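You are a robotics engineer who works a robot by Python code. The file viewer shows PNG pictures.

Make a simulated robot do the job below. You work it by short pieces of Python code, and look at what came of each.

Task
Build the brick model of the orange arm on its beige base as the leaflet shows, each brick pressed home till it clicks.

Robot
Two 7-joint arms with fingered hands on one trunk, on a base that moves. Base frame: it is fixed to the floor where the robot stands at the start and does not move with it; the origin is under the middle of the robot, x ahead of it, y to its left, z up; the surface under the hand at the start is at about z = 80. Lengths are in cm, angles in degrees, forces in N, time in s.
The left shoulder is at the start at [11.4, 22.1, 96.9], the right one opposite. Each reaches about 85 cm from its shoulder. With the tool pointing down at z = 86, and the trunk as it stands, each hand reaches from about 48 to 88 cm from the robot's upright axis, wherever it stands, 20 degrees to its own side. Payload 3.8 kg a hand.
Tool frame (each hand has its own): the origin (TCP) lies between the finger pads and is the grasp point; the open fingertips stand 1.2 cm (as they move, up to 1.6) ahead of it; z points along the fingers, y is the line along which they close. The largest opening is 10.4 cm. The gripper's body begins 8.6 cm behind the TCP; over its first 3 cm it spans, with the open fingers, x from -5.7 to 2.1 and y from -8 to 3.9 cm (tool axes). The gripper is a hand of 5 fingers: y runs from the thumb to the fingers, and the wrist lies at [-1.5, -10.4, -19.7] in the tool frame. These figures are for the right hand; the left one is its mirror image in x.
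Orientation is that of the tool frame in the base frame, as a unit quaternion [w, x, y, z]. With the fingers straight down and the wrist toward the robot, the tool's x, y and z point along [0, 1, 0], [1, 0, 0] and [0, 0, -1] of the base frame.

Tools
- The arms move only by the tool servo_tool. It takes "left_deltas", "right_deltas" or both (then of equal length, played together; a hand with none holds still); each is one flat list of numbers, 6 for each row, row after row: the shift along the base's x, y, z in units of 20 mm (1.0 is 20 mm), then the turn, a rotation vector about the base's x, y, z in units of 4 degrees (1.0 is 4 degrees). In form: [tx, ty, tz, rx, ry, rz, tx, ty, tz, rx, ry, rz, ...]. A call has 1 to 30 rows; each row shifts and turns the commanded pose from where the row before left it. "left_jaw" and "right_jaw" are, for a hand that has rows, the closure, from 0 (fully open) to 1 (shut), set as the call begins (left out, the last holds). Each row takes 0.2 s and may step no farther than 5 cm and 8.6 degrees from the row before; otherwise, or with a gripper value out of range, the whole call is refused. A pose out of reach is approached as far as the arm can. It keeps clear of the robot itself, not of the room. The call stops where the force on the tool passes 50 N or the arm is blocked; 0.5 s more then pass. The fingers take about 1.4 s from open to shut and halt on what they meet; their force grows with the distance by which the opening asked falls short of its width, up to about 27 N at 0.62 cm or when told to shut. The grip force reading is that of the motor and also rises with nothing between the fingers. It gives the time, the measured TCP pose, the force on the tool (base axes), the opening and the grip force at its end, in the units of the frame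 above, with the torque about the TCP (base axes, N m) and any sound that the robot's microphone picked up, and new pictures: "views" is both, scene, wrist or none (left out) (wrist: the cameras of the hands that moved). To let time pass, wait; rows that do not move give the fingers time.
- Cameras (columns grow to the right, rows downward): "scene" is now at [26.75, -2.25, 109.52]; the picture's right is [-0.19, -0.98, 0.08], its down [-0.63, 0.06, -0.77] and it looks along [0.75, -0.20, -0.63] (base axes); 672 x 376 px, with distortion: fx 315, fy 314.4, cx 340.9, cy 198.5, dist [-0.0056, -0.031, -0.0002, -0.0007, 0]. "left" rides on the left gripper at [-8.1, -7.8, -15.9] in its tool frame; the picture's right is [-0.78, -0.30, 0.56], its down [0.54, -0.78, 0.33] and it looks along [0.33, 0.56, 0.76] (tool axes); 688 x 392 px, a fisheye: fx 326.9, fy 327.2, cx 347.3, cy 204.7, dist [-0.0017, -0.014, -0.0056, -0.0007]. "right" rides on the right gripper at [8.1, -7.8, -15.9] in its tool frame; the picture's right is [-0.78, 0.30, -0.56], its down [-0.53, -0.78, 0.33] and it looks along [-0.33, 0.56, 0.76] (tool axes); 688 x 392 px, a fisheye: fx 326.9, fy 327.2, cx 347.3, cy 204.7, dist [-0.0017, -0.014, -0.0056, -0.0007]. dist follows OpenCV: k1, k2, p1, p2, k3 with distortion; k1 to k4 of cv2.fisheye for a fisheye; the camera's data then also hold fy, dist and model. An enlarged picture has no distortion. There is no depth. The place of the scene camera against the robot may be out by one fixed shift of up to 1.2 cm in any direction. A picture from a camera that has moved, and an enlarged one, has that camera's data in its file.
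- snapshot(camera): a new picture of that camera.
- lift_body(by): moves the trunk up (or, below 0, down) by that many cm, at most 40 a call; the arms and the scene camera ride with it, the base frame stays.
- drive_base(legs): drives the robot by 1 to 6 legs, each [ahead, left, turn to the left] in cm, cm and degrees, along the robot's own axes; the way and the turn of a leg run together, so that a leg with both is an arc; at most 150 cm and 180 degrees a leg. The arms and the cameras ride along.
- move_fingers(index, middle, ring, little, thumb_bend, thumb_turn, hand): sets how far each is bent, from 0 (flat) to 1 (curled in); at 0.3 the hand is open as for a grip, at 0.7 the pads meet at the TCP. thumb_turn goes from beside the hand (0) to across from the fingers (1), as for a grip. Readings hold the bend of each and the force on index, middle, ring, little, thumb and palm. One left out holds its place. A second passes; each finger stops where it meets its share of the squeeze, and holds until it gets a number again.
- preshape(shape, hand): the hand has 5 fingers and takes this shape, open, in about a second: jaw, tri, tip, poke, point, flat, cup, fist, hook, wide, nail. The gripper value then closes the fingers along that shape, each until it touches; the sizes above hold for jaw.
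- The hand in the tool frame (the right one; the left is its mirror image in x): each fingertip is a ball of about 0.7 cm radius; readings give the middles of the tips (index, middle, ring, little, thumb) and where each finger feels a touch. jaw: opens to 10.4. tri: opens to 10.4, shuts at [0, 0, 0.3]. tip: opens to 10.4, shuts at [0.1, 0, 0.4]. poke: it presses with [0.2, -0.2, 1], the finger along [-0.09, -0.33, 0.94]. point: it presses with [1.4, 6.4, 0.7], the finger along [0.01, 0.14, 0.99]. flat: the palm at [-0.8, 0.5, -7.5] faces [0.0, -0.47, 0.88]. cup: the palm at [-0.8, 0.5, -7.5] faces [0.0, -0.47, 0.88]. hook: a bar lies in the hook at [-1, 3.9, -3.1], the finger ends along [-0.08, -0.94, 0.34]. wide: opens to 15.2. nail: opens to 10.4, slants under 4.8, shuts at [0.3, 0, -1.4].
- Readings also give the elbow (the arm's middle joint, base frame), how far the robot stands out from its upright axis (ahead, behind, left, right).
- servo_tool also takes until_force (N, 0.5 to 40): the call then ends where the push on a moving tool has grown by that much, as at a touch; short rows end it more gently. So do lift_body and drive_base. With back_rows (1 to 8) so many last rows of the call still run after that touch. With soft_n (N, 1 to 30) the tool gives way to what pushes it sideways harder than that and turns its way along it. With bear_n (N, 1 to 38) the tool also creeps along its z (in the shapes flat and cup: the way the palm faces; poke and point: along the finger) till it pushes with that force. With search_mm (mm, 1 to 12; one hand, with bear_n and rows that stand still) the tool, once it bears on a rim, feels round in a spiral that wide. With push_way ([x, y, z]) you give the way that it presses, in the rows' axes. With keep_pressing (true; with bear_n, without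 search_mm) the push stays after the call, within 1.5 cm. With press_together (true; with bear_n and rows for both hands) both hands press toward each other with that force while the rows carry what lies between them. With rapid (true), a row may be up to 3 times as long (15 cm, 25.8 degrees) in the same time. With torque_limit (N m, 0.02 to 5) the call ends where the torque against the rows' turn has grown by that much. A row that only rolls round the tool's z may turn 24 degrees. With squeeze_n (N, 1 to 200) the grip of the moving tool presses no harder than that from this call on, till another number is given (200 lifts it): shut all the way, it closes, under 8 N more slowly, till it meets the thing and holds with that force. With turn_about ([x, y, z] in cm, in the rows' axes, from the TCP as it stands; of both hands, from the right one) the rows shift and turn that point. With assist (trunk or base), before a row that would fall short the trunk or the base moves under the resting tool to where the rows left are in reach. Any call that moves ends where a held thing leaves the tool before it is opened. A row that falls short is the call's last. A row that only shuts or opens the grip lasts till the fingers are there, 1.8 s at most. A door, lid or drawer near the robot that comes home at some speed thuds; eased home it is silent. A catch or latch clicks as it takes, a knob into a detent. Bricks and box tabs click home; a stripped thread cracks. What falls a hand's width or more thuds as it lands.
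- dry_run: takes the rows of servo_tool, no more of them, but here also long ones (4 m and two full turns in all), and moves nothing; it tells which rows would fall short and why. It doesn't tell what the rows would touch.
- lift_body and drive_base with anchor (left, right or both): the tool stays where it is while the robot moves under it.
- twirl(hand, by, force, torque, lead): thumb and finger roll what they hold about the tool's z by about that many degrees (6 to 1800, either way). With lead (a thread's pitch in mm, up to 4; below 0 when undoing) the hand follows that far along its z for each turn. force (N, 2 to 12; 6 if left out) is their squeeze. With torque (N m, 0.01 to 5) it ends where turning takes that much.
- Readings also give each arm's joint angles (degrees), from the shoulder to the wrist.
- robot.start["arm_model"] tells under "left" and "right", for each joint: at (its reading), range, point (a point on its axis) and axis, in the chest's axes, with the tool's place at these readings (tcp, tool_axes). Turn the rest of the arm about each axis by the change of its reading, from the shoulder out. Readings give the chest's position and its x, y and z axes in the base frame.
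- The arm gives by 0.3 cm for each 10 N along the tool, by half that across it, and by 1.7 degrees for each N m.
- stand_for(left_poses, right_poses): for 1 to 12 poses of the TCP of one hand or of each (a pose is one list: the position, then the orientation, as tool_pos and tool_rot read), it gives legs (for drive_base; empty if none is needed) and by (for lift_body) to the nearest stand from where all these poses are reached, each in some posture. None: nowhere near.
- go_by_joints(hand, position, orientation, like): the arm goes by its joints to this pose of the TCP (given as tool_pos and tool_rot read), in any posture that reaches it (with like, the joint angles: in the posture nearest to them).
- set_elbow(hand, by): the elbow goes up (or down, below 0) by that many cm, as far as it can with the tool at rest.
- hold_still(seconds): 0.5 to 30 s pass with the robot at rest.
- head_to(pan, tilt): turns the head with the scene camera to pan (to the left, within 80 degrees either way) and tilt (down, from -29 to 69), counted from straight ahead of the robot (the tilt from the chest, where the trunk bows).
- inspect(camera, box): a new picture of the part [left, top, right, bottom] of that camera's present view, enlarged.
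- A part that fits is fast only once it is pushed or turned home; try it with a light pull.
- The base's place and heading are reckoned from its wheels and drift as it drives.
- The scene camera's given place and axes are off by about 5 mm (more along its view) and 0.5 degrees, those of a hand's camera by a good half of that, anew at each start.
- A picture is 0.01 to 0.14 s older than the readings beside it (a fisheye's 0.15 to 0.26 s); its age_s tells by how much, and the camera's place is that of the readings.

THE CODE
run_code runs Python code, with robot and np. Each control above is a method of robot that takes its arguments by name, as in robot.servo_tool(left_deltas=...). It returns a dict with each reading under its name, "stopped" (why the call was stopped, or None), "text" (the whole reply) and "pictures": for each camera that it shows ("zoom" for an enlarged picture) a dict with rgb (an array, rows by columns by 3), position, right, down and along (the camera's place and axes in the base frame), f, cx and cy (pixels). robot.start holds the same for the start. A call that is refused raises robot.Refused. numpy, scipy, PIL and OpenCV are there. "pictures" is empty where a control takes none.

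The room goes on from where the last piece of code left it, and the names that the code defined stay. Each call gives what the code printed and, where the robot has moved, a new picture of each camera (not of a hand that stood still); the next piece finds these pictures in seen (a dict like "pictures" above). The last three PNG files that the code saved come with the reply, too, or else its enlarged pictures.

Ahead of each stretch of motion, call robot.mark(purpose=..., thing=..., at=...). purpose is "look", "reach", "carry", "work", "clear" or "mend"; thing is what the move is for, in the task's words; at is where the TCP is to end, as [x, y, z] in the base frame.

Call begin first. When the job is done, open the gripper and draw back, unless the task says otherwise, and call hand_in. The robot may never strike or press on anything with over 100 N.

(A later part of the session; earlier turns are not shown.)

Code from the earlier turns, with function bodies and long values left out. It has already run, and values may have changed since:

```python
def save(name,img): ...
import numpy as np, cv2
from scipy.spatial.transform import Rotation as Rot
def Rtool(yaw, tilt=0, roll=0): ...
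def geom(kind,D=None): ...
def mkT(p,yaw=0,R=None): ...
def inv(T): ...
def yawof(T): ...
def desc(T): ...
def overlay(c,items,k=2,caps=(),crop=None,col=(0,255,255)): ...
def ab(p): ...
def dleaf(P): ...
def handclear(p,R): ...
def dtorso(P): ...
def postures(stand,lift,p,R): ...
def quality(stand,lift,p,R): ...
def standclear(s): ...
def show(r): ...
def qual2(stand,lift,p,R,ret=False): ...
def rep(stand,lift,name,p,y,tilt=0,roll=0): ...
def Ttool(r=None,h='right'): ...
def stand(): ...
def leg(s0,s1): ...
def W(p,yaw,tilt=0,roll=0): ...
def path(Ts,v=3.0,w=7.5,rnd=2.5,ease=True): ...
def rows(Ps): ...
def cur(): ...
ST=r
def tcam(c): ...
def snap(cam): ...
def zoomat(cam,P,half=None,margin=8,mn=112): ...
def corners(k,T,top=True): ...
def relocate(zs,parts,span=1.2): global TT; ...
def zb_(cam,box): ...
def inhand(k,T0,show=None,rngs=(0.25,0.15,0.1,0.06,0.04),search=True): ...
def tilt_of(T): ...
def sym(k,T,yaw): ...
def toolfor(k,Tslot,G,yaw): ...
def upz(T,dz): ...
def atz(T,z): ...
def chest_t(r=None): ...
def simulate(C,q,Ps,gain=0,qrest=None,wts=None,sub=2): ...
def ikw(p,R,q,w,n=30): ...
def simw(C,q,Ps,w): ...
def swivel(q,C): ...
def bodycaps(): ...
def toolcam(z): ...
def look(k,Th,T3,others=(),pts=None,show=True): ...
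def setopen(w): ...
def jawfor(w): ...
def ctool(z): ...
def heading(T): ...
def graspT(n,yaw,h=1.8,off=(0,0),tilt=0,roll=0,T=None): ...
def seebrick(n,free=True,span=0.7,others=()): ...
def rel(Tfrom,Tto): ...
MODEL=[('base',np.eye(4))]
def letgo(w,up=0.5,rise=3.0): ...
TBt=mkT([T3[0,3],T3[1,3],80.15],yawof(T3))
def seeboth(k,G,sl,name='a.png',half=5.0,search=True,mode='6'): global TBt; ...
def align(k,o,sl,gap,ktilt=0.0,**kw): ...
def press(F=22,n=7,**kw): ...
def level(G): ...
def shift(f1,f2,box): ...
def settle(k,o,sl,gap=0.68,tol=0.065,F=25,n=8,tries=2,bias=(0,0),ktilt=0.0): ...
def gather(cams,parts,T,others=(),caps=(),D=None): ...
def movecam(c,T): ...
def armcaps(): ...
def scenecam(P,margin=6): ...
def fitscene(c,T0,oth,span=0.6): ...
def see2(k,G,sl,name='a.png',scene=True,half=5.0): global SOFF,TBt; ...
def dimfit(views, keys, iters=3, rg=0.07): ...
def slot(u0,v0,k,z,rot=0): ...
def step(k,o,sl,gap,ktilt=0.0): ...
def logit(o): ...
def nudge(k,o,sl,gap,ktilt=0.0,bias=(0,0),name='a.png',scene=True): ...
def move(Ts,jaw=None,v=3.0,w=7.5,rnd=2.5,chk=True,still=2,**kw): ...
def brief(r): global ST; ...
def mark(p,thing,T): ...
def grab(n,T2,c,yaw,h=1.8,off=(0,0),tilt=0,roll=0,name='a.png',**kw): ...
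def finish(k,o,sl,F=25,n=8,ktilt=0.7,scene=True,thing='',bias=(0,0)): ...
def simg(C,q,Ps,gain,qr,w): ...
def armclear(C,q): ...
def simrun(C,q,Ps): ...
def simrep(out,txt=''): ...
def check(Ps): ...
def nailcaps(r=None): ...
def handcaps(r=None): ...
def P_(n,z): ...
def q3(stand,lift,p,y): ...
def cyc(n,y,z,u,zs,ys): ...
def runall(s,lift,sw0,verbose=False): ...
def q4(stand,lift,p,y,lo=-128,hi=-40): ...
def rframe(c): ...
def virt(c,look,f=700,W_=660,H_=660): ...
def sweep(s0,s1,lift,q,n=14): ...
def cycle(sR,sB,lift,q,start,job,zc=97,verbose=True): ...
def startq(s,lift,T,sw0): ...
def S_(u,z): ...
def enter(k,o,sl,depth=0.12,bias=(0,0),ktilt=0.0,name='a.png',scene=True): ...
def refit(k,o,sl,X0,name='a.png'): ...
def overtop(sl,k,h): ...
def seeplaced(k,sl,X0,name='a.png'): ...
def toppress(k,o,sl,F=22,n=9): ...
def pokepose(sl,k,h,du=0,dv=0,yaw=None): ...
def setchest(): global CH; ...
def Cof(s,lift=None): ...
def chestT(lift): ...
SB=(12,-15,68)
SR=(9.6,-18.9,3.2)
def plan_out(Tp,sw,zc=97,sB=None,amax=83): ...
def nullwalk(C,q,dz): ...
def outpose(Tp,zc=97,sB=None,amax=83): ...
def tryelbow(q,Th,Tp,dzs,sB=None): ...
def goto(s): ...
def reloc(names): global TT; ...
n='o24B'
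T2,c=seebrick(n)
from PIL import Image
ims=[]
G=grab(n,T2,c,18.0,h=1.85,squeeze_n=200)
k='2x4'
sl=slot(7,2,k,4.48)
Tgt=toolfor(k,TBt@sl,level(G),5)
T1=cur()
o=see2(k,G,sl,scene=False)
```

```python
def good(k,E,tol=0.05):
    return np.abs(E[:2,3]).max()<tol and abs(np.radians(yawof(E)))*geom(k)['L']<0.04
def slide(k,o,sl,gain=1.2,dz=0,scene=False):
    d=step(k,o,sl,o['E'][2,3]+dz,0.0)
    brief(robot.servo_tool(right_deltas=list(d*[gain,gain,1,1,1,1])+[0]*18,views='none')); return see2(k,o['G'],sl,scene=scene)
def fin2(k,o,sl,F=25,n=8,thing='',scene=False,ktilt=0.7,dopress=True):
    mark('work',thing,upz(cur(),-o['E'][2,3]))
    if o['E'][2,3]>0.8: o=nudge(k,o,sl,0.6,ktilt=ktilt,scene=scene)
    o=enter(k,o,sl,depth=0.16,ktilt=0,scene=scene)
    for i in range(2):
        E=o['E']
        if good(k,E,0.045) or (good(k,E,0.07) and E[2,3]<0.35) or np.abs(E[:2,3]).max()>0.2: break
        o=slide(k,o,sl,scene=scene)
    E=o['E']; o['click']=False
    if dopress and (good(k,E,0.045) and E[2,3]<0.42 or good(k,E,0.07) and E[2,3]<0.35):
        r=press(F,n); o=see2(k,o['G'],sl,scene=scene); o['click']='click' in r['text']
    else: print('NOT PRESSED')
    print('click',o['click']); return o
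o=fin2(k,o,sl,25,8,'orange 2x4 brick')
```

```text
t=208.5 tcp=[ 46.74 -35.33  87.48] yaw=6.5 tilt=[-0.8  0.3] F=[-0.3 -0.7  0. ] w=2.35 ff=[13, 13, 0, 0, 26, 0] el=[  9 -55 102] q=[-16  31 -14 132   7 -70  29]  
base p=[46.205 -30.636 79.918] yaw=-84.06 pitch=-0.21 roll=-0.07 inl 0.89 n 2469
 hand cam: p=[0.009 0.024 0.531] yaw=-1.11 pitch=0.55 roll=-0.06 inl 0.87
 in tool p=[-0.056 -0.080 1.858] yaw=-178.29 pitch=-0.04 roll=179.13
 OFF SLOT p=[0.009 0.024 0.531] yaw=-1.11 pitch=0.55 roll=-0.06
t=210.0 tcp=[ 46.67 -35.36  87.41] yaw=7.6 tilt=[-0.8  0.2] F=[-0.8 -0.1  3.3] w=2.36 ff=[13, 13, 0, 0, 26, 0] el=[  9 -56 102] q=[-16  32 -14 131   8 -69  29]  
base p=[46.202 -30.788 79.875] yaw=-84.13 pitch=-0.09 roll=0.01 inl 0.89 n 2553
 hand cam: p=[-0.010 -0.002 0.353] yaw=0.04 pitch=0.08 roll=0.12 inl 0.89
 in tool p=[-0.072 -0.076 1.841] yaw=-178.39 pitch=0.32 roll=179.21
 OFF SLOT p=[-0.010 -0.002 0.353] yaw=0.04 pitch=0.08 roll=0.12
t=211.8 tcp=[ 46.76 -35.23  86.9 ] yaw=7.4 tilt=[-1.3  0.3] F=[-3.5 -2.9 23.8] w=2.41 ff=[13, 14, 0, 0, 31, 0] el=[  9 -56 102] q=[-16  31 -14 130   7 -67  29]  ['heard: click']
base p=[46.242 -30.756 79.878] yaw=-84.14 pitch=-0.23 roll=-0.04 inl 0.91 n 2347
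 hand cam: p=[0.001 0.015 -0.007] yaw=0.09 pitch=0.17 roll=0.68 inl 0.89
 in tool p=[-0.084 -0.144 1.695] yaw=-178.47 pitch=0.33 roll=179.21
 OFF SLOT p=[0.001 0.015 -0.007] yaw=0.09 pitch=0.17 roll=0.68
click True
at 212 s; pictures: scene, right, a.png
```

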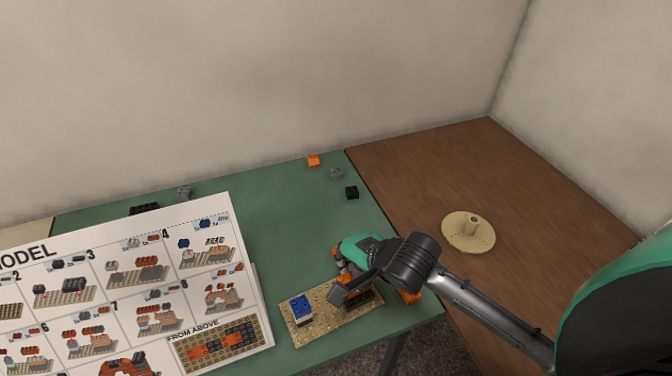

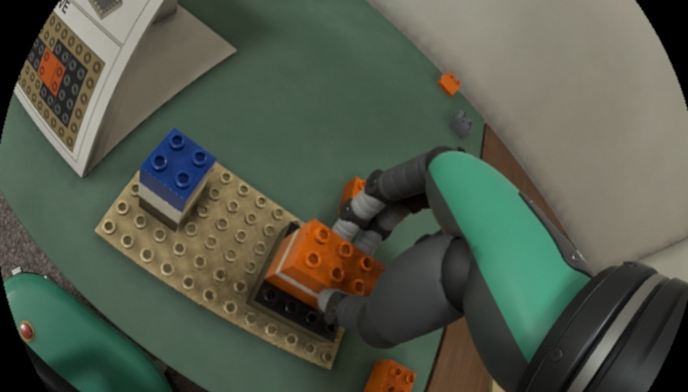

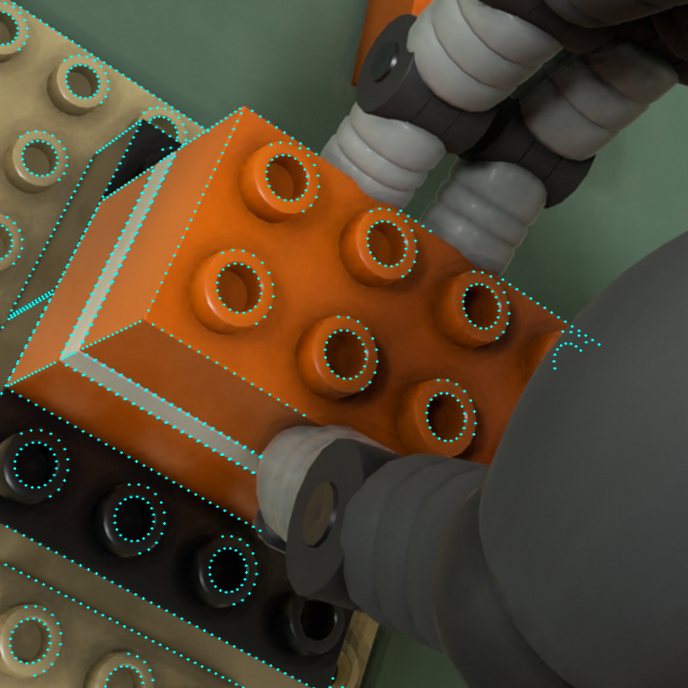

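```python
MODEL.append((k,sl))
mark('clear','orange 2x4 brick',upz(cur(),4))
letgo(4.2,up=1.1,rise=2.8)
q=np.array(ST['right_joint angles'],float)
print(desc(graspT('rp',134.3,0.0)))
for y in (134.3,44.3):
    Tp=graspT('rp',y,-0.6); print(y,handclear(Tp[:3,3],Tp[:3,:3]))
    for s in [SB,(12,-12,68),(12,-10,75),(12,-13,60)]:
        print('  ',s,np.round(q4(s,27,Tp[:3,3],y),1),np.round(standclear(s),1))
```

```text
t=213.3 tcp=[ 46.65 -35.31  89.56] yaw=7.4 tilt=[-0.6  0.3] F=[-0.6  0.5  0.8] w=4.21 ff=[0, 0, 0, 0, 0, 0] el=[  9 -56 102] q=[-15  32 -13 134   9 -73  28]  
p=[68.369 5.107 79.970] yaw=-135.73 pitch=0.00 roll=-180.00
134.3 (11.171759418264362, 11.798106612560645)
   (12, -15, 68) [   7.7 -115.5] [ 8.4  3.5 11.3]
   (12, -12, 68) [   8.  -117.5] [ 9.5  3.5 14.3]
   (12, -10, 75) [   8.5 -119.8] [ 8.3  4.3 17.2]
   (12, -13, 60) [   6.8 -115.8] [11.7  2.7 12.6]
44.3 (0.572377638342147, 18.194654420628368)
   (12, -15, 68) [   1.4 -124.7] [ 8.4  3.5 11.3]
   (12, -12, 68) [   0.5 -109.6] [ 9.5  3.5 14.3]
   (12, -10, 75) [  -0.4 -101.4] [ 8.3  4.3 17.2]
   (12, -13, 60) [   1.1 -125.4] [11.7  2.7 12.6]
at 213 s; pictures: scene, right
```

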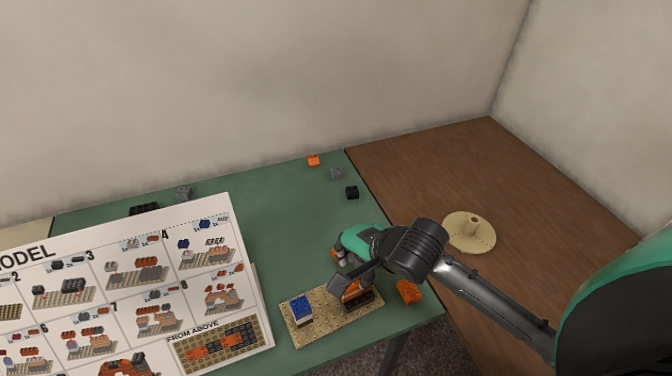

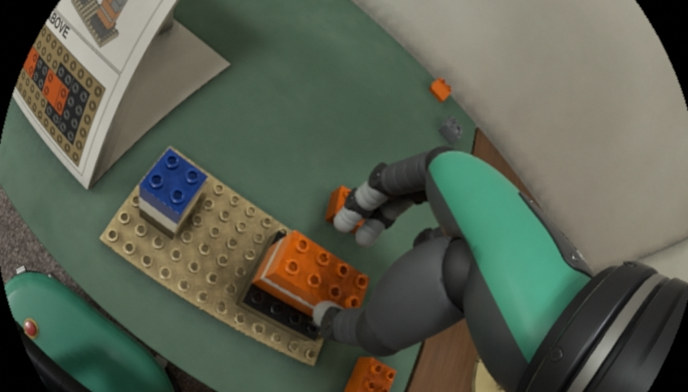

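```python
Tp=graspT('rp',134.3,-0.6); C=Cof(stand())
To,Th=outpose(Tp,zc=95); print(np.round(To[:3,3],1),heading(To))
for dz0 in (0,6,10,14,18):
    q0=nullwalk(C,q,dz0) if dz0 else q
    out=simrun(C,q0,path([cur(),upz(cur(),1.5),To])); simrep(out,'pre %d q0 %s'%(dz0,np.round(q0)))
    tryelbow(out[-1][0],Th,Tp,(0,6,10,14))
```

```text
[ 52.5 -61.2  95. ] 70.05917390890703
pre 0 q0 [-15.  32. -13. 134.   9. -73.  28.] err 0.02 arm-leaflet 23.0 lowest 97 body 7.6 joint margin 8 (j4) dq 14 end q=[  1  67   3  85 103 -79 -75] el=[ 18 -68 116]
elbow +0 sweep [ 9.  8. 11.] err 0.01 arm-leaflet 0.0 lowest 94 body 10.2 joint margin 36 (j6) dq 5 end q=[ 10  52 -11  64  94 -72 -92] el=[ 56 -25 110]
elbow +6 sweep [13.  8. 11.] err 0.01 arm-leaflet 2.2 lowest 94 body 10.8 joint margin 45 (j5) dq 5 end q=[ 15  60 -26  64 107 -65 -94] el=[ 58 -25 112]
elbow +10 sweep [15.  8. 11.] err 0.01 arm-leaflet 8.6 lowest 94 body 11.5 joint margin 9 (j5) dq 5 end q=[  69   69 -114   64  155  -48 -111] el=[ 62 -21 121]
elbow +14 sweep [15.  8. 11.] err 0.02 arm-leaflet 9.1 lowest 94 body 11.4 joint margin 0 (j3) dq 11 end q=[  78   67 -127   64  164  -47 -115] el=[ 62 -20 122]
pre 6 q0 [ -4.  54. -27. 134.  14. -69.  50.] err 0.01 arm-leaflet 23.0 lowest 103 body 8.9 joint margin 0 (j2) dq 30 end q=[-50 146 -27  85  45  59  39] el=[ 34 -57 140]
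elbow +0 sweep [16.  8. 11.] err 6.63 arm-leaflet 11.6 lowest 99 body 9.1 joint margin 0 (j1) dq 17 end q=[-66 126  -1  77  32  35  35] el=[ 61 -15 131]
elbow +6 sweep [16.  8. 11.] err 6.63 arm-leaflet 11.6 lowest 99 body 9.2 joint margin 0 (j1) dq 15 end q=[-66 126  -1  77  32  35  35] el=[ 61 -15 131]
elbow +10 sweep [16.  8. 11.] err 6.63 arm-leaflet 11.6 lowest 99 body 9.2 joint margin 0 (j1) dq 15 end q=[-66 126  -1  77  32  35  35] el=[ 61 -15 131]
elbow +14 sweep [16.  8. 11.] err 6.63 arm-leaflet 11.6 lowest 99 body 9.2 joint margin 0 (j1) dq 15 end q=[-66 126  -1  77  32  35  35] el=[ 61 -15 131]
pre 10 q0 [  7.  63. -40. 134.  15. -66.  60.] err 0.02 arm-leaflet 23.0 lowest 104 body 10.9 joint margin 8 (j4) dq 31 end q=[ 17  84 -30  85 124 -65 -82] el=[ 19 -70 124]
elbow +0 sweep [14.  8. 11.] err 0.01 arm-leaflet 3.4 lowest 94 body 11.0 joint margin 40 (j5) dq 5 end q=[ 19  63 -36  64 114 -62 -95] el=[ 59 -25 114]
elbow +6 sweep [15.  8. 11.] err 0.02 arm-leaflet 9.1 lowest 94 body 11.4 joint margin 0 (j3) dq 11 end q=[  78   67 -127   64  164  -47 -115] el=[ 62 -20 122]
elbow +10 sweep [15.  8. 11.] err 0.02 arm-leaflet 9.1 lowest 94 body 11.4 joint margin 0 (j3) dq 11 end q=[  78   67 -127   64  164  -47 -115] el=[ 62 -20 122]
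elbow +14 sweep [15.  8. 11.] err 0.02 arm-leaflet 9.1 lowest 94 body 11.4 joint margin 0 (j3) dq 11 end q=[  78   67 -127   64  164  -47 -115] el=[ 62 -20 122]
pre 14 q0 [ 28.  69. -63. 134.  16. -63.  71.] err 0.01 arm-leaflet 23.0 lowest 104 body 11.4 joint margin 8 (j4) dq 28 end q=[ 39  86 -55  85 127 -63 -83] el=[ 19 -70 125]
elbow +0 sweep [14.  8. 11.] err 0.01 arm-leaflet 5.6 lowest 94 body 11.3 joint margin 37 (j5) dq 5 end q=[ 33  68 -60  64 127 -56 -99] el=[ 60 -24 117]
elbow +6 sweep [15.  8. 11.] err 0.01 arm-leaflet 9.1 lowest 94 body 11.4 joint margin 0 (j3) dq 11 end q=[  78   67 -127   64  164  -47 -115] el=[ 62 -20 122]
elbow +10 sweep [15.  8. 11.] err 0.01 arm-leaflet 9.1 lowest 94 body 11.4 joint margin 0 (j3) dq 11 end q=[  78   67 -127   64  164  -47 -115] el=[ 62 -20 122]
elbow +14 sweep [15.  8. 11.] err 0.01 arm-leaflet 9.1 lowest 94 body 11.4 joint margin 0 (j3) dq 11 end q=[  78   67 -127   64  164  -47 -115] el=[ 62 -20 122]
pre 18 q0 [ 58.  72. -94. 134.  17. -61.  81.] err 0.02 arm-leaflet 23.0 lowest 104 body 11.6 joint margin 8 (j4) dq 27 end q=[ 71  87 -89  85 130 -61 -85] el=[ 19 -70 126]
elbow +0 sweep [15.  8. 11.] err 0.01 arm-leaflet 7.8 lowest 94 body 11.5 joint margin 19 (j5) dq 5 end q=[  56   70  -94   64  145  -51 -106] el=[ 61 -22 120]
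elbow +6 sweep [15.  8. 11.] err 0.01 arm-leaflet 9.1 lowest 94 body 11.4 joint margin 0 (j3) dq 11 end q=[  78   67 -127   64  164  -47 -115] el=[ 62 -20 122]
elbow +10 sweep [15.  8. 11.] err 0.01 arm-leaflet 9.1 lowest 94 body 11.4 joint margin 0 (j3) dq 11 end q=[  78   67 -127   64  164  -47 -115] el=[ 62 -20 122]
elbow +14 sweep [15.  8. 11.] err 0.01 arm-leaflet 9.1 lowest 94 body 11.4 joint margin 0 (j3) dq 11 end q=[  78   67 -127   64  164  -47 -115] el=[ 62 -20 122]
at 213 s; pictures: none, as the robot has not moved
```

```python
mark('reach','red 2x2 plate',Tp)
move([upz(cur(),1.5),To],still=0)
q=np.array(ST['right_joint angles'],float); tryelbow(q,Th,Tp,(7,8,9,10))
```

```text
rows 12 hand-leaflet 14.3 hand-wall 34.1 | ok | err 0.01 arm-leaflet 23.0 lowest 97 body 7.6 joint margin 8 (j4) dq 14 end q=[  3  67   2  84 102 -80 -75] el=[ 18 -68 116]
t=216.0 tcp=[ 52.72 -61.25  95.13] yaw=70.0 tilt=[-0.5  0.1] F=[-0.4 -0.2 -0.3] w=4.22 ff=[0, 0, 0, 0, 0, 0] el=[ 18 -67 115] q=[  4  64   4  84 100 -82 -76]  
elbow +7 sweep [13.  9. 10.] err 0.00 arm-leaflet 2.6 lowest 94 body 10.9 joint margin 43 (j5) dq 5 end q=[ 16  61 -29  64 109 -64 -94] el=[ 58 -25 113]
elbow +8 sweep [13.  9. 10.] err 0.00 arm-leaflet 3.5 lowest 94 body 11.0 joint margin 40 (j5) dq 5 end q=[ 19  63 -36  64 114 -62 -95] el=[ 59 -25 114]
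elbow +9 sweep [14.  9. 10.] err 0.02 arm-leaflet 4.7 lowest 94 body 11.2 joint margin 38 (j5) dq 5 end q=[ 26  66 -49  64 121 -58 -97] el=[ 60 -24 115]
elbow +10 sweep [14.  9. 10.] err 0.01 arm-leaflet 6.5 lowest 94 body 11.4 joint margin 31 (j5) dq 5 end q=[  40   69  -71   64  133  -54 -101] el=[ 61 -23 118]
at 216 s; pictures: scene, right
```

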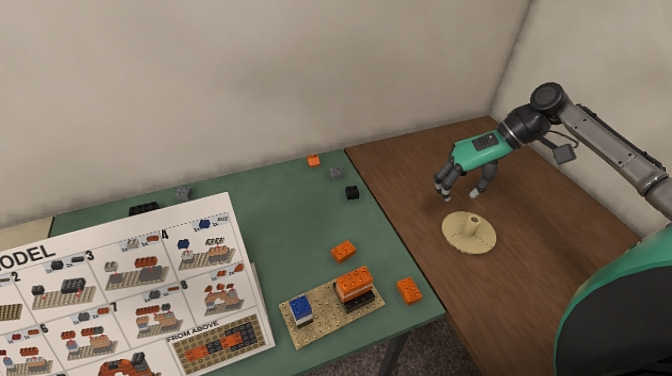

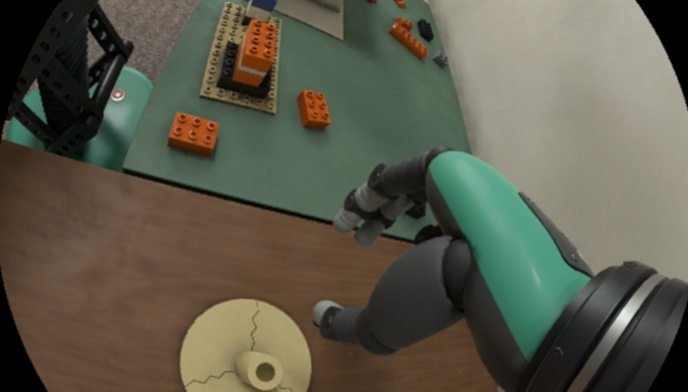

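```python
brief(robot.set_elbow(hand='right',by=10))
brief(robot.preshape(shape='nail',hand='right'))
q=np.array(ST['right_joint angles'],float); tryelbow(q,Th,Tp,(0,))
print(ST['text'])
```

```text
t=217.8 tcp=[ 52.71 -61.2   95.1 ] yaw=70.0 tilt=[-0.2  0.1] F=[-0.4 -0.1  0.4] w=4.18 ff=[0, 0, 0, 0, 0, 0] el=[ 19 -69 124] q=[ 38  85 -52  84 127 -64 -83]  
t=218.7 tcp=[ 52.62 -61.26  94.91] yaw=70.0 tilt=[-0.2  0.1] F=[-0.   0.3 -0.2] w=8.88 ff=[0, 0, 0, 0, 0, 0] el=[ 19 -69 124] q=[ 38  85 -52  84 127 -64 -83]  
elbow +0 sweep [14.  9. 10.] err 0.01 arm-leaflet 5.4 lowest 94 body 11.3 joint margin 37 (j5) dq 5 end q=[ 31  68 -57  64 126 -56 -99] el=[ 60 -24 116]
time: 218.7
left_tool_pos: [53.81, 21.66, 132.28]
left_tool_rot: [0.0, 0.578, 0.816, -0.002]
left_ft_force: [-1.1, -0.5, -0.2]
left_torque: [0.0, -0.01, 0.01]
left_gripper_width: 10.37
left_grip_force: 0.1
left_shape: jaw
left_bend: [0.3, 0.3, 0.3, 0.3, 0.3, 0.97]
left_finger forces: [0.0, 0.0, 0.0, 0.0, 0.0, 0.0]
left_fingertips: [[-0.65, 5.8, 0.24], [1.06, 5.85, 0.38], [2.78, 6.02, 0.05], [4.23, 5.71, -1.88], [0.02, -5.95, 0.21]]
left_joint angles: [84.2, 38.4, -33.3, 98.2, 56.9, -115.4, 34.9]
left_elbow: [25.65, 29.29, 126.06]
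right_tool_pos: [67.24, -44.9, 94.91]
right_tool_rot: [-0.001, 0.037, 0.999, 0.002]
right_ft_force: [-0.1, 0.3, -0.2]
right_torque: [0.0, 0.0, 0.0]
right_gripper_width: 8.88
right_grip_force: 0.0
right_shape: nail
right_bend: [0.32, 0.91, 0.95, 0.96, 0.35, 0.98]
right_finger forces: [0.1, 0.0, 0.0, 0.0, 0.1, 0.0]
right_fingertips: [[0.1, 5.75, 0.17], [-0.98, -0.3, -4.45], [-2.56, -0.72, -5.49], [-3.68, -0.81, -6.24], [0.15, -5.93, 0.09]]
right_joint angles: [37.6, 85.2, -52.1, 84.1, 126.6, -63.8, -83.1]
right_elbow: [37.02, -61.92, 123.9]
trunk travel left (down, up): [-34.4, 11.2]
robot x, y, heading: [14.65, -16.07, 19.6]
stands out: [57.6, 38.9, 46.9, 61.2]
chest position: [12.32, -16.69, 127.21]
chest axes: [[0.9422, 0.3331, -0.0358], [-0.3333, 0.9428, 0.0001], [0.0338, 0.0119, 0.9994]]
head pan, tilt: [-24.9, 44.9]
at 219 s; pictures: scene, right
```

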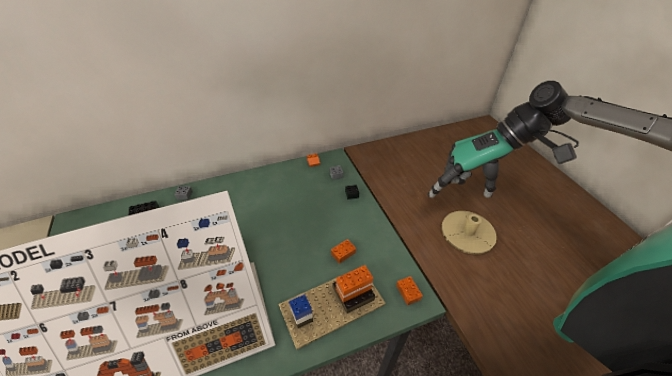

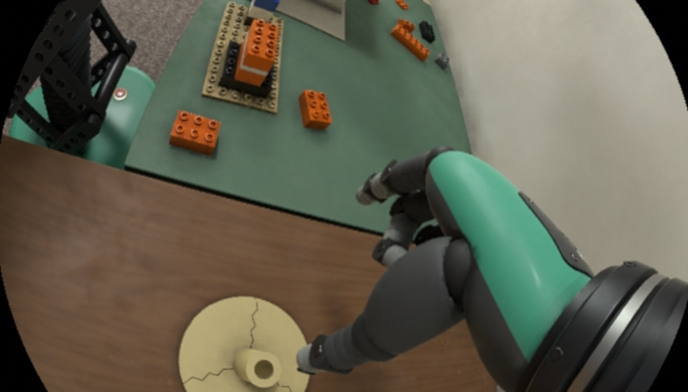

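```python
goto(SB)
reloc(['slB','op','k24C'])
n='rp'; Tp=graspT(n,134.3,0.0)
move([upz(Tp,4.0)],jaw=jawfor(4.2),still=3)
T2,c=seebrick(n)
print(ST['right_fingertips'])
```

```text
t=223.9 tcp=[68.05  6.26 95.04] yaw=134.6 tilt=[-0.2  0.3] F=[-0.8  0.2  0.3] w=9.70 ff=[0, 0, 0, 0, 0, 0] el=[ 61 -28 124] q=[ 38  85 -52  84 126 -64 -83]  
stand [ 11.14 -14.94  68.29] [ 9.1  4.3 11.4]
reloc score 0.47 inl 0.80 shift [0.1  0.05 0.07] yaw 0.38
rows 6 hand-leaflet 7.5 hand-wall 11.8 | ok | err 0.00 arm-leaflet 8.1 lowest 99 body 11.8 joint margin 36 (j5) dq 3 end q=[ 32  75 -56  72 128 -58 -95] el=[ 60 -25 119]
t=226.9 tcp=[68.45  4.84 83.93] yaw=134.2 tilt=[ 0.2 -0.1] F=[-0.   0.6  0. ] w=4.17 ff=[0, 0, 0, 0, 0, 0] el=[ 60 -25 119] q=[ 30  75 -55  72 127 -58 -95]  
rp seen: score 0.52 p=[68.306 5.301 79.915] yaw=-45.97 pitch=0.00 roll=0.00 inl 0.84 n 272 | from map [-0.06  0.19 -0.05] -0.2 | in tool [-0.09  0.46  3.78]
[[0.13, 2.73, -1.41], [-0.97, -0.28, -4.7], [-2.56, -0.72, -5.49], [-3.67, -0.82, -6.24], [0.08, -2.77, -1.5]]
at 227 s; pictures: scene, right, left, 512_zoom.png, 516_zoom.png
```

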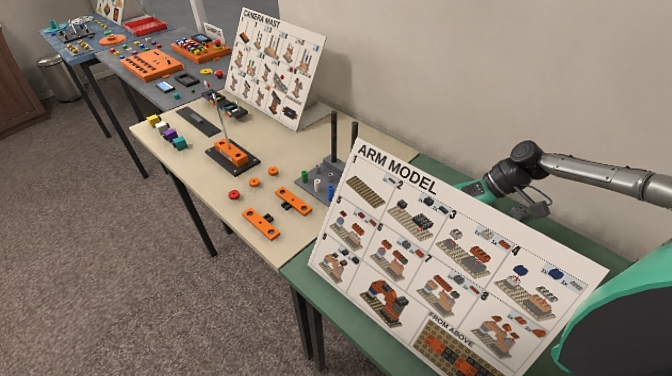

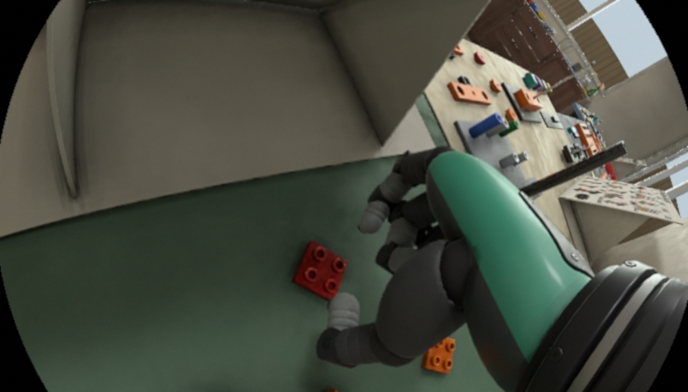

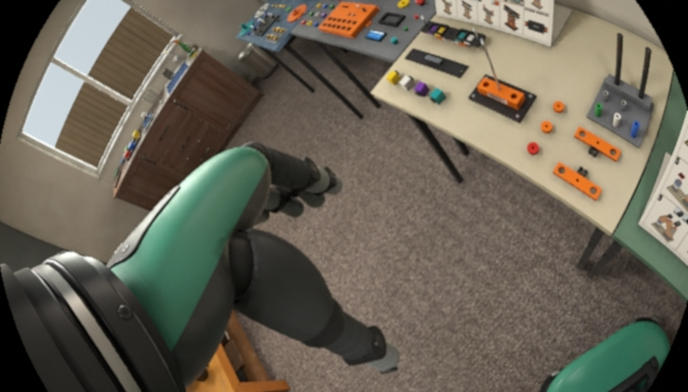

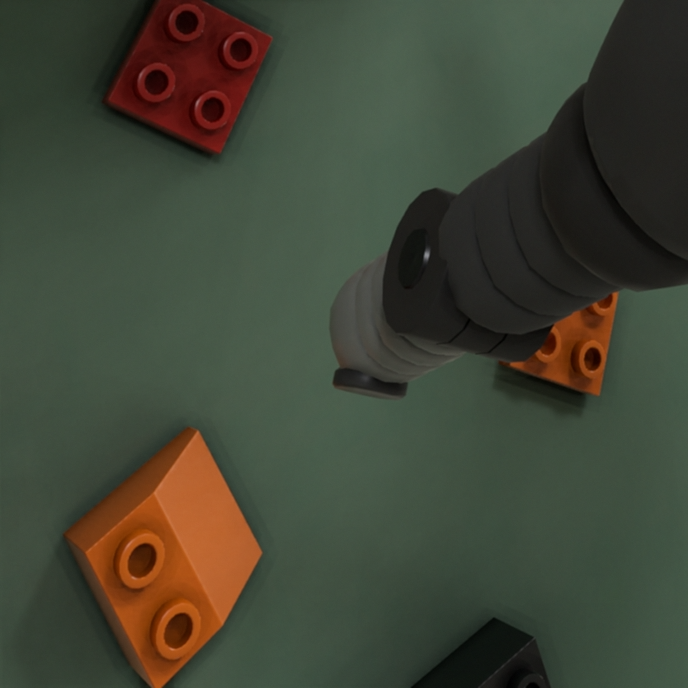

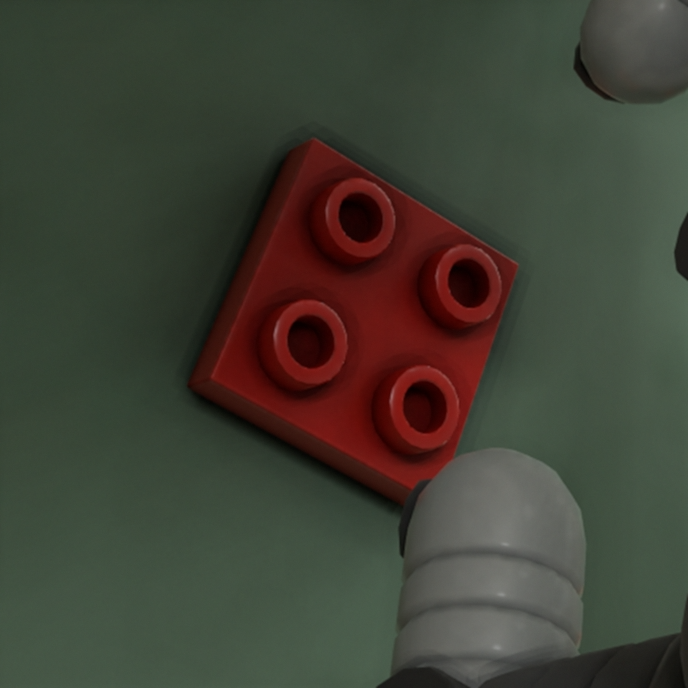

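```python
def nailT(T2,yaw,h=0.0):
    R=Rtool(yaw)@Rot.from_euler('x',-0.85,degrees=True).as_matrix(); return mkT(T2[:3,3]-R@[0.13,-0.02,h],R=R)
Tn=ctool(c['raw']); Tp=nailT(T2,yawof(T2)+180,-0.1); print(desc(Tp),desc(Tn),desc(cur()))
move([rel(Tn,upz(Tp,2.0)),rel(Tn,Tp)],v=1.6,rnd=1.0,chk=False,still=0)
r=brief(robot.servo_tool(right_deltas=[0]*24,bear_n=3.5,views='none')); print(r['right_fingertips'],r['right_finger forces'],r['right_touch'] if 'right_touch' in r else '')
z0=zoomat('right',corners('p2x2',T2),margin=12)
```

```text
p=[68.385 5.407 79.816] yaw=-135.97 pitch=0.00 roll=179.15 p=[68.540 4.909 83.700] yaw=-135.85 pitch=0.17 roll=-179.74 p=[68.450 4.836 83.930] yaw=-135.77 pitch=0.14 roll=-179.79
t=228.9 tcp=[68.3   5.53 80.  ] yaw=134.2 tilt=[-1.  -0.2] F=[0.6 0.  0. ] w=4.24 ff=[0, 0, 0, 0, 0, 0] el=[ 59 -24 116] q=[  30   68  -54   64  127  -58 -100]  
t=230.0 tcp=[68.26  5.39 79.35] yaw=134.2 tilt=[-1.  -0.1] F=[-0.  -0.1  0.2] w=4.24 ff=[0, 0, 0, 0, 0, 0] el=[ 60 -23 116] q=[  30   68  -54   63  127  -58 -100]  
[[0.13, 2.73, -1.41], [-0.89, -0.43, -4.72], [-2.56, -0.72, -5.49], [-3.67, -0.82, -6.24], [0.08, -2.9, -1.57]] [0.0, 0.0, 0.0, 0.0, 0.0, 0.0]
at 230 s; pictures: scene, right, 521_zoom.png
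```

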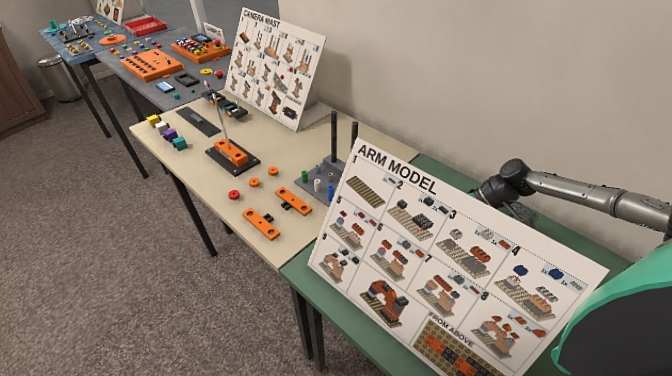

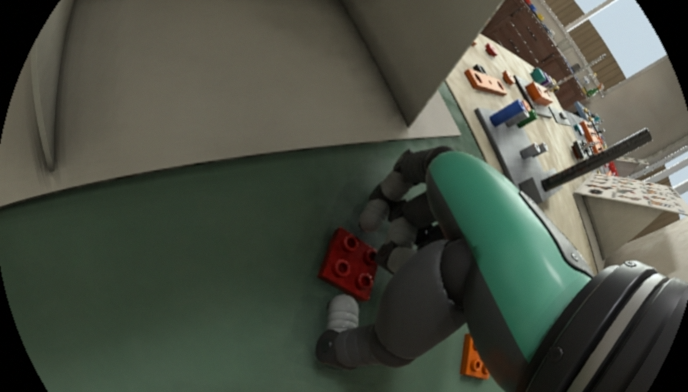

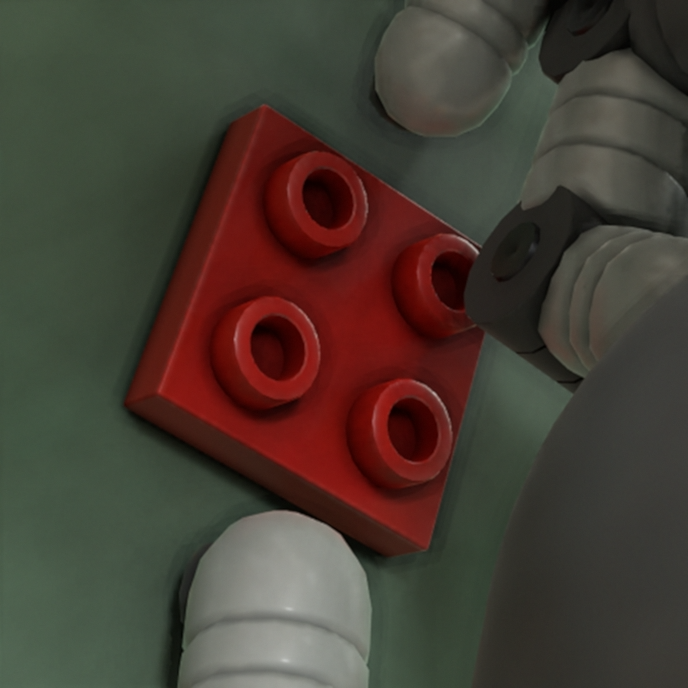

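```python
Th,info,c2=inhand('p2x2',T2); print(info['inl'],desc(inv(ctool(c2['raw']))@Th))
r=brief(robot.servo_tool(right_deltas=[0]*18,bear_n=3.5,views='none')); print(r['right_fingertips'],r['right_finger forces'],r.get('right_touch'))
```

```text
0.72 p=[0.185 -0.086 -0.473] yaw=-89.74 pitch=1.97 roll=179.68
t=231.1 tcp=[68.36  5.41 79.37] yaw=134.2 tilt=[-1.  -0.2] F=[-0.6 -1.3  2.8] w=4.24 ff=[0, 0, 0, 0, 2, 0] el=[ 59 -23 116] q=[  30   67  -54   63  126  -58 -100]  
[[0.13, 2.73, -1.41], [-0.89, -0.43, -4.72], [-2.56, -0.72, -5.49], [-3.67, -0.82, -6.24], [0.08, -2.9, -1.57]] [0.5, 0.1, 0.0, 0.0, 2.5, 0.0] [[0.53, 2.49, -0.59], None, None, None, [-0.22, -2.42, -0.63]]
at 231 s; pictures: scene, 523_zoom.png
```

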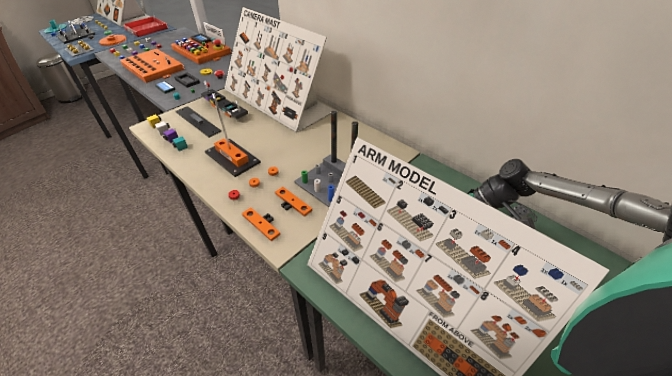

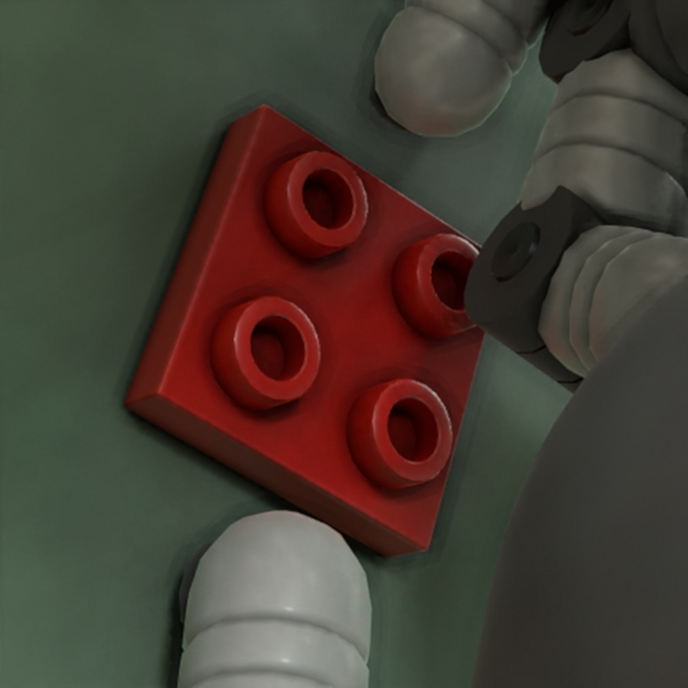

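```python
r=brief(robot.servo_tool(right_deltas=[0]*24,right_jaw=1.0,squeeze_n=6,bear_n=3,views='none')); print(r['right_fingertips'],r['right_finger forces'],r.get('right_touch'))
k='p2x2'; sl=slot(1,2,k,5.73)
Th,info,c2=inhand(k,T2); G=inv(ctool(c2['raw']))@Th; print(info['inl'],desc(G))
```

```text
t=232.4 tcp=[68.35  5.39 79.35] yaw=134.2 tilt=[-1.  -0.2] F=[ 0.7 -1.4  2.6] w=2.75 ff=[5, 0, 0, 0, 6, 0] el=[ 59 -23 116] q=[  30   67  -54   62  126  -58 -100]  
[[0.24, 1.89, -1.34], [-0.89, -0.33, -4.91], [-2.51, -0.78, -5.72], [-3.64, -0.79, -6.38], [0.19, -2.25, -1.5]] [5.3, 0.0, 0.0, 0.0, 6.5, 0.0] [[0.13, 1.32, -1.09], None, None, None, [0.02, -1.86, -1.0]]
0.75 p=[0.246 -0.370 -0.799] yaw=-91.51 pitch=1.44 roll=179.53
at 232 s; pictures: scene, right, 528_zoom.png
```

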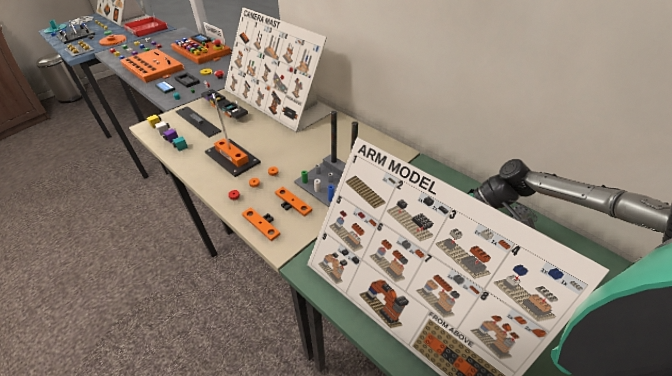

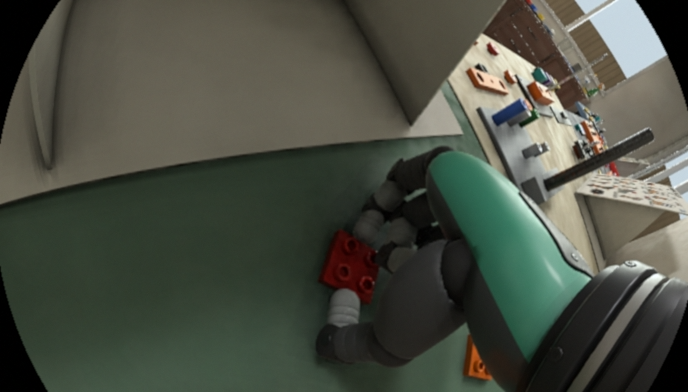

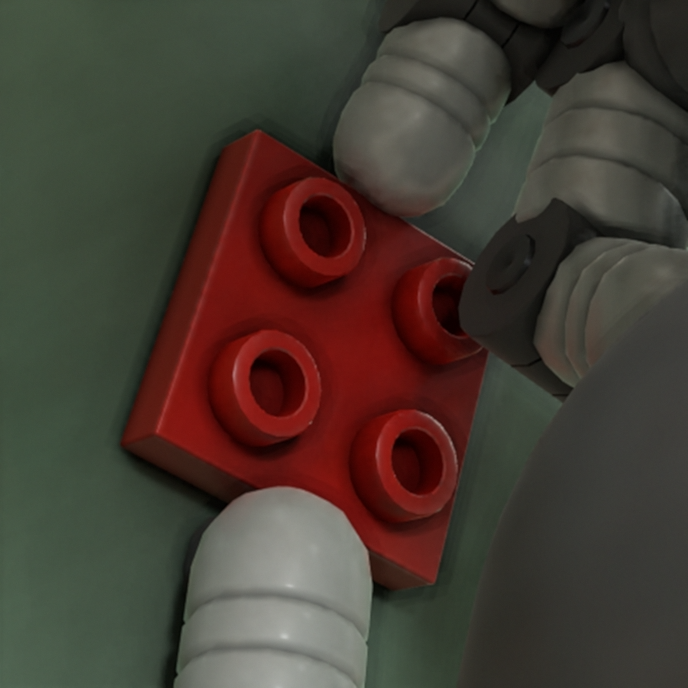

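```python
G[2,3]=-0.62
Tgt=toolfor(k,TBt@sl,level(G),5); Tgt95=toolfor(k,TBt@sl,level(G),95); print(desc(Tgt),heading(Tgt),heading(Tgt95), handclear(Tgt[:3,3],Tgt[:3,:3]), handclear(Tgt95[:3,3],Tgt95[:3,:3]))
mark('carry','red 2x2 plate',Tgt95)
r=brief(robot.servo_tool(right_deltas=[0,0,0.4,0,0,0]*4+[0,0,0.8,0,0,0]*5+[0,0,0.4,0,0,0]+[0]*12,views='none')); print(r['right_fingertips'],r['right_finger forces'],r.get('right_touch'))
z0=zoomat('right',corners(k,cur()@G),margin=12)
Th,info,c2=inhand(k,ctool(z0)@G); G=inv(ctool(c2['raw']))@Th; print(info['inl'],desc(G))
save('a.png',overlay(c2,[(k,Th)],k=1,caps=c2['caps']))
```

```text
p=[45.976 -24.607 85.598] yaw=94.36 pitch=0.00 roll=180.00 4.355049686592796 94.3550496865928 (4.070726615471559, 41.74953252973112) (0.6303564836757833, 40.40847034611054)
t=235.4 tcp=[68.23  5.54 91.2 ] yaw=134.2 tilt=[-1.  -0.2] F=[ 0.  -0.2 -0.5] w=2.62 ff=[7, 0, 0, 0, 7, 0] el=[ 61 -27 123] q=[ 31  82 -49  81 128 -62 -88]  
[[0.32, 2.05, -1.4], [-0.9, -0.25, -5.81], [-2.48, -0.44, -6.57], [-3.73, -0.63, -6.98], [0.18, -2.21, -1.4]] [6.8, 0.0, 0.0, 0.0, 6.9, 0.0] [[0.0, 1.53, -1.02], None, None, None, [-0.02, -1.75, -0.86]]
0.79 p=[0.245 -0.138 -0.653] yaw=-90.24 pitch=0.06 roll=-175.88
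at 235 s; pictures: scene, right, a.png
```

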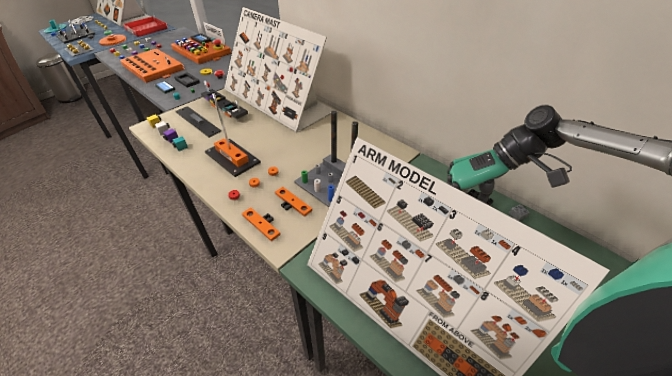

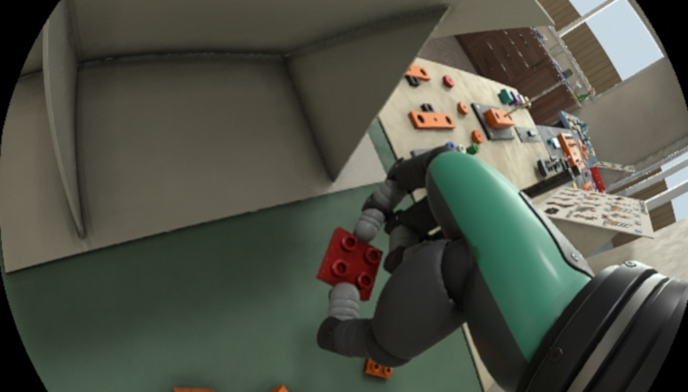

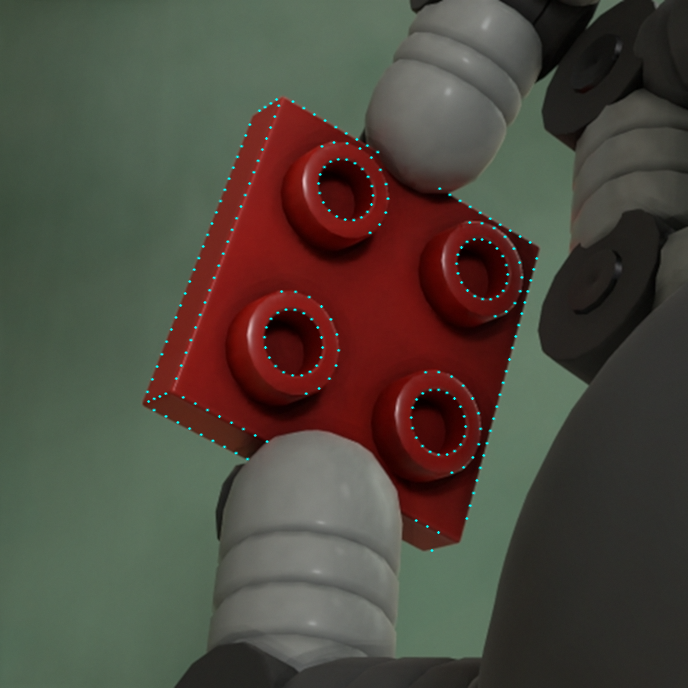

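```python
q=np.array(ST['right_joint angles'],float); sw,Tend=sweep(tuple(stand()),SR,27,q); print(sw)
Tgt=toolfor(k,TBt@sl,level(G),5); mark('carry','red 2x2 plate',Tgt)
way=[W([46,-40,90.5],25),atz(Tgt,88.8),upz(Tgt,1.5)]
simrep(simrun(Cof(SR),q,path([Tend]+way)))
assert sw.min()>3
goto(SR)
move(way,still=3)
o=see2(k,G,sl,scene=False)
```

```text
[11.68  7.56 11.01]
 err 0.02 arm-leaflet 16.1 lowest 100 body 8.5 joint margin 9 (j4) dq 28 end q=[ 23  42 -62 126   4 -81  67] el=[ 23 -58 106]
t=239.0 tcp=[ 51.4  -62.68  91.18] yaw=68.3 tilt=[-1.  -0.1] F=[-0.2  0.5 -0.8] w=2.57 ff=[6, 0, 0, 0, 6, 0] el=[ 18 -69 123] q=[ 31  82 -49  80 128 -62 -88]  
stand [  9.75 -18.8    1.81] [ 8.3  9.8 13.7]
rows 16 hand-leaflet 3.8 hand-wall 35.2 | ok | err 0.02 arm-leaflet 16.1 lowest 100 body 8.3 joint margin 9 (j4) dq 26 end q=[ 23  41 -62 126   3 -81  66] el=[ 23 -58 105]
t=242.8 tcp=[ 45.88 -24.61  87.  ] yaw=5.7 tilt=[ 0.2 -0.1] F=[-0.7  0.  -0.4] w=2.59 ff=[7, 0, 0, 0, 5, 0] el=[ 23 -58 105] q=[ 22  41 -61 127   4 -81  65]  
base p=[45.670 -30.577 79.931] yaw=-84.86 pitch=0.04 roll=-0.09 inl 0.89 n 1849
 hand cam: p=[0.334 0.486 1.030] yaw=2.04 pitch=-10.57 roll=-3.31 inl 0.41
 in tool p=[0.104 -0.208 -0.368] yaw=-90.86 pitch=3.36 roll=-169.49
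 OFF SLOT p=[0.334 0.486 1.030] yaw=2.04 pitch=-10.57 roll=-3.31
at 243 s; pictures: scene, right, left, a.png
```

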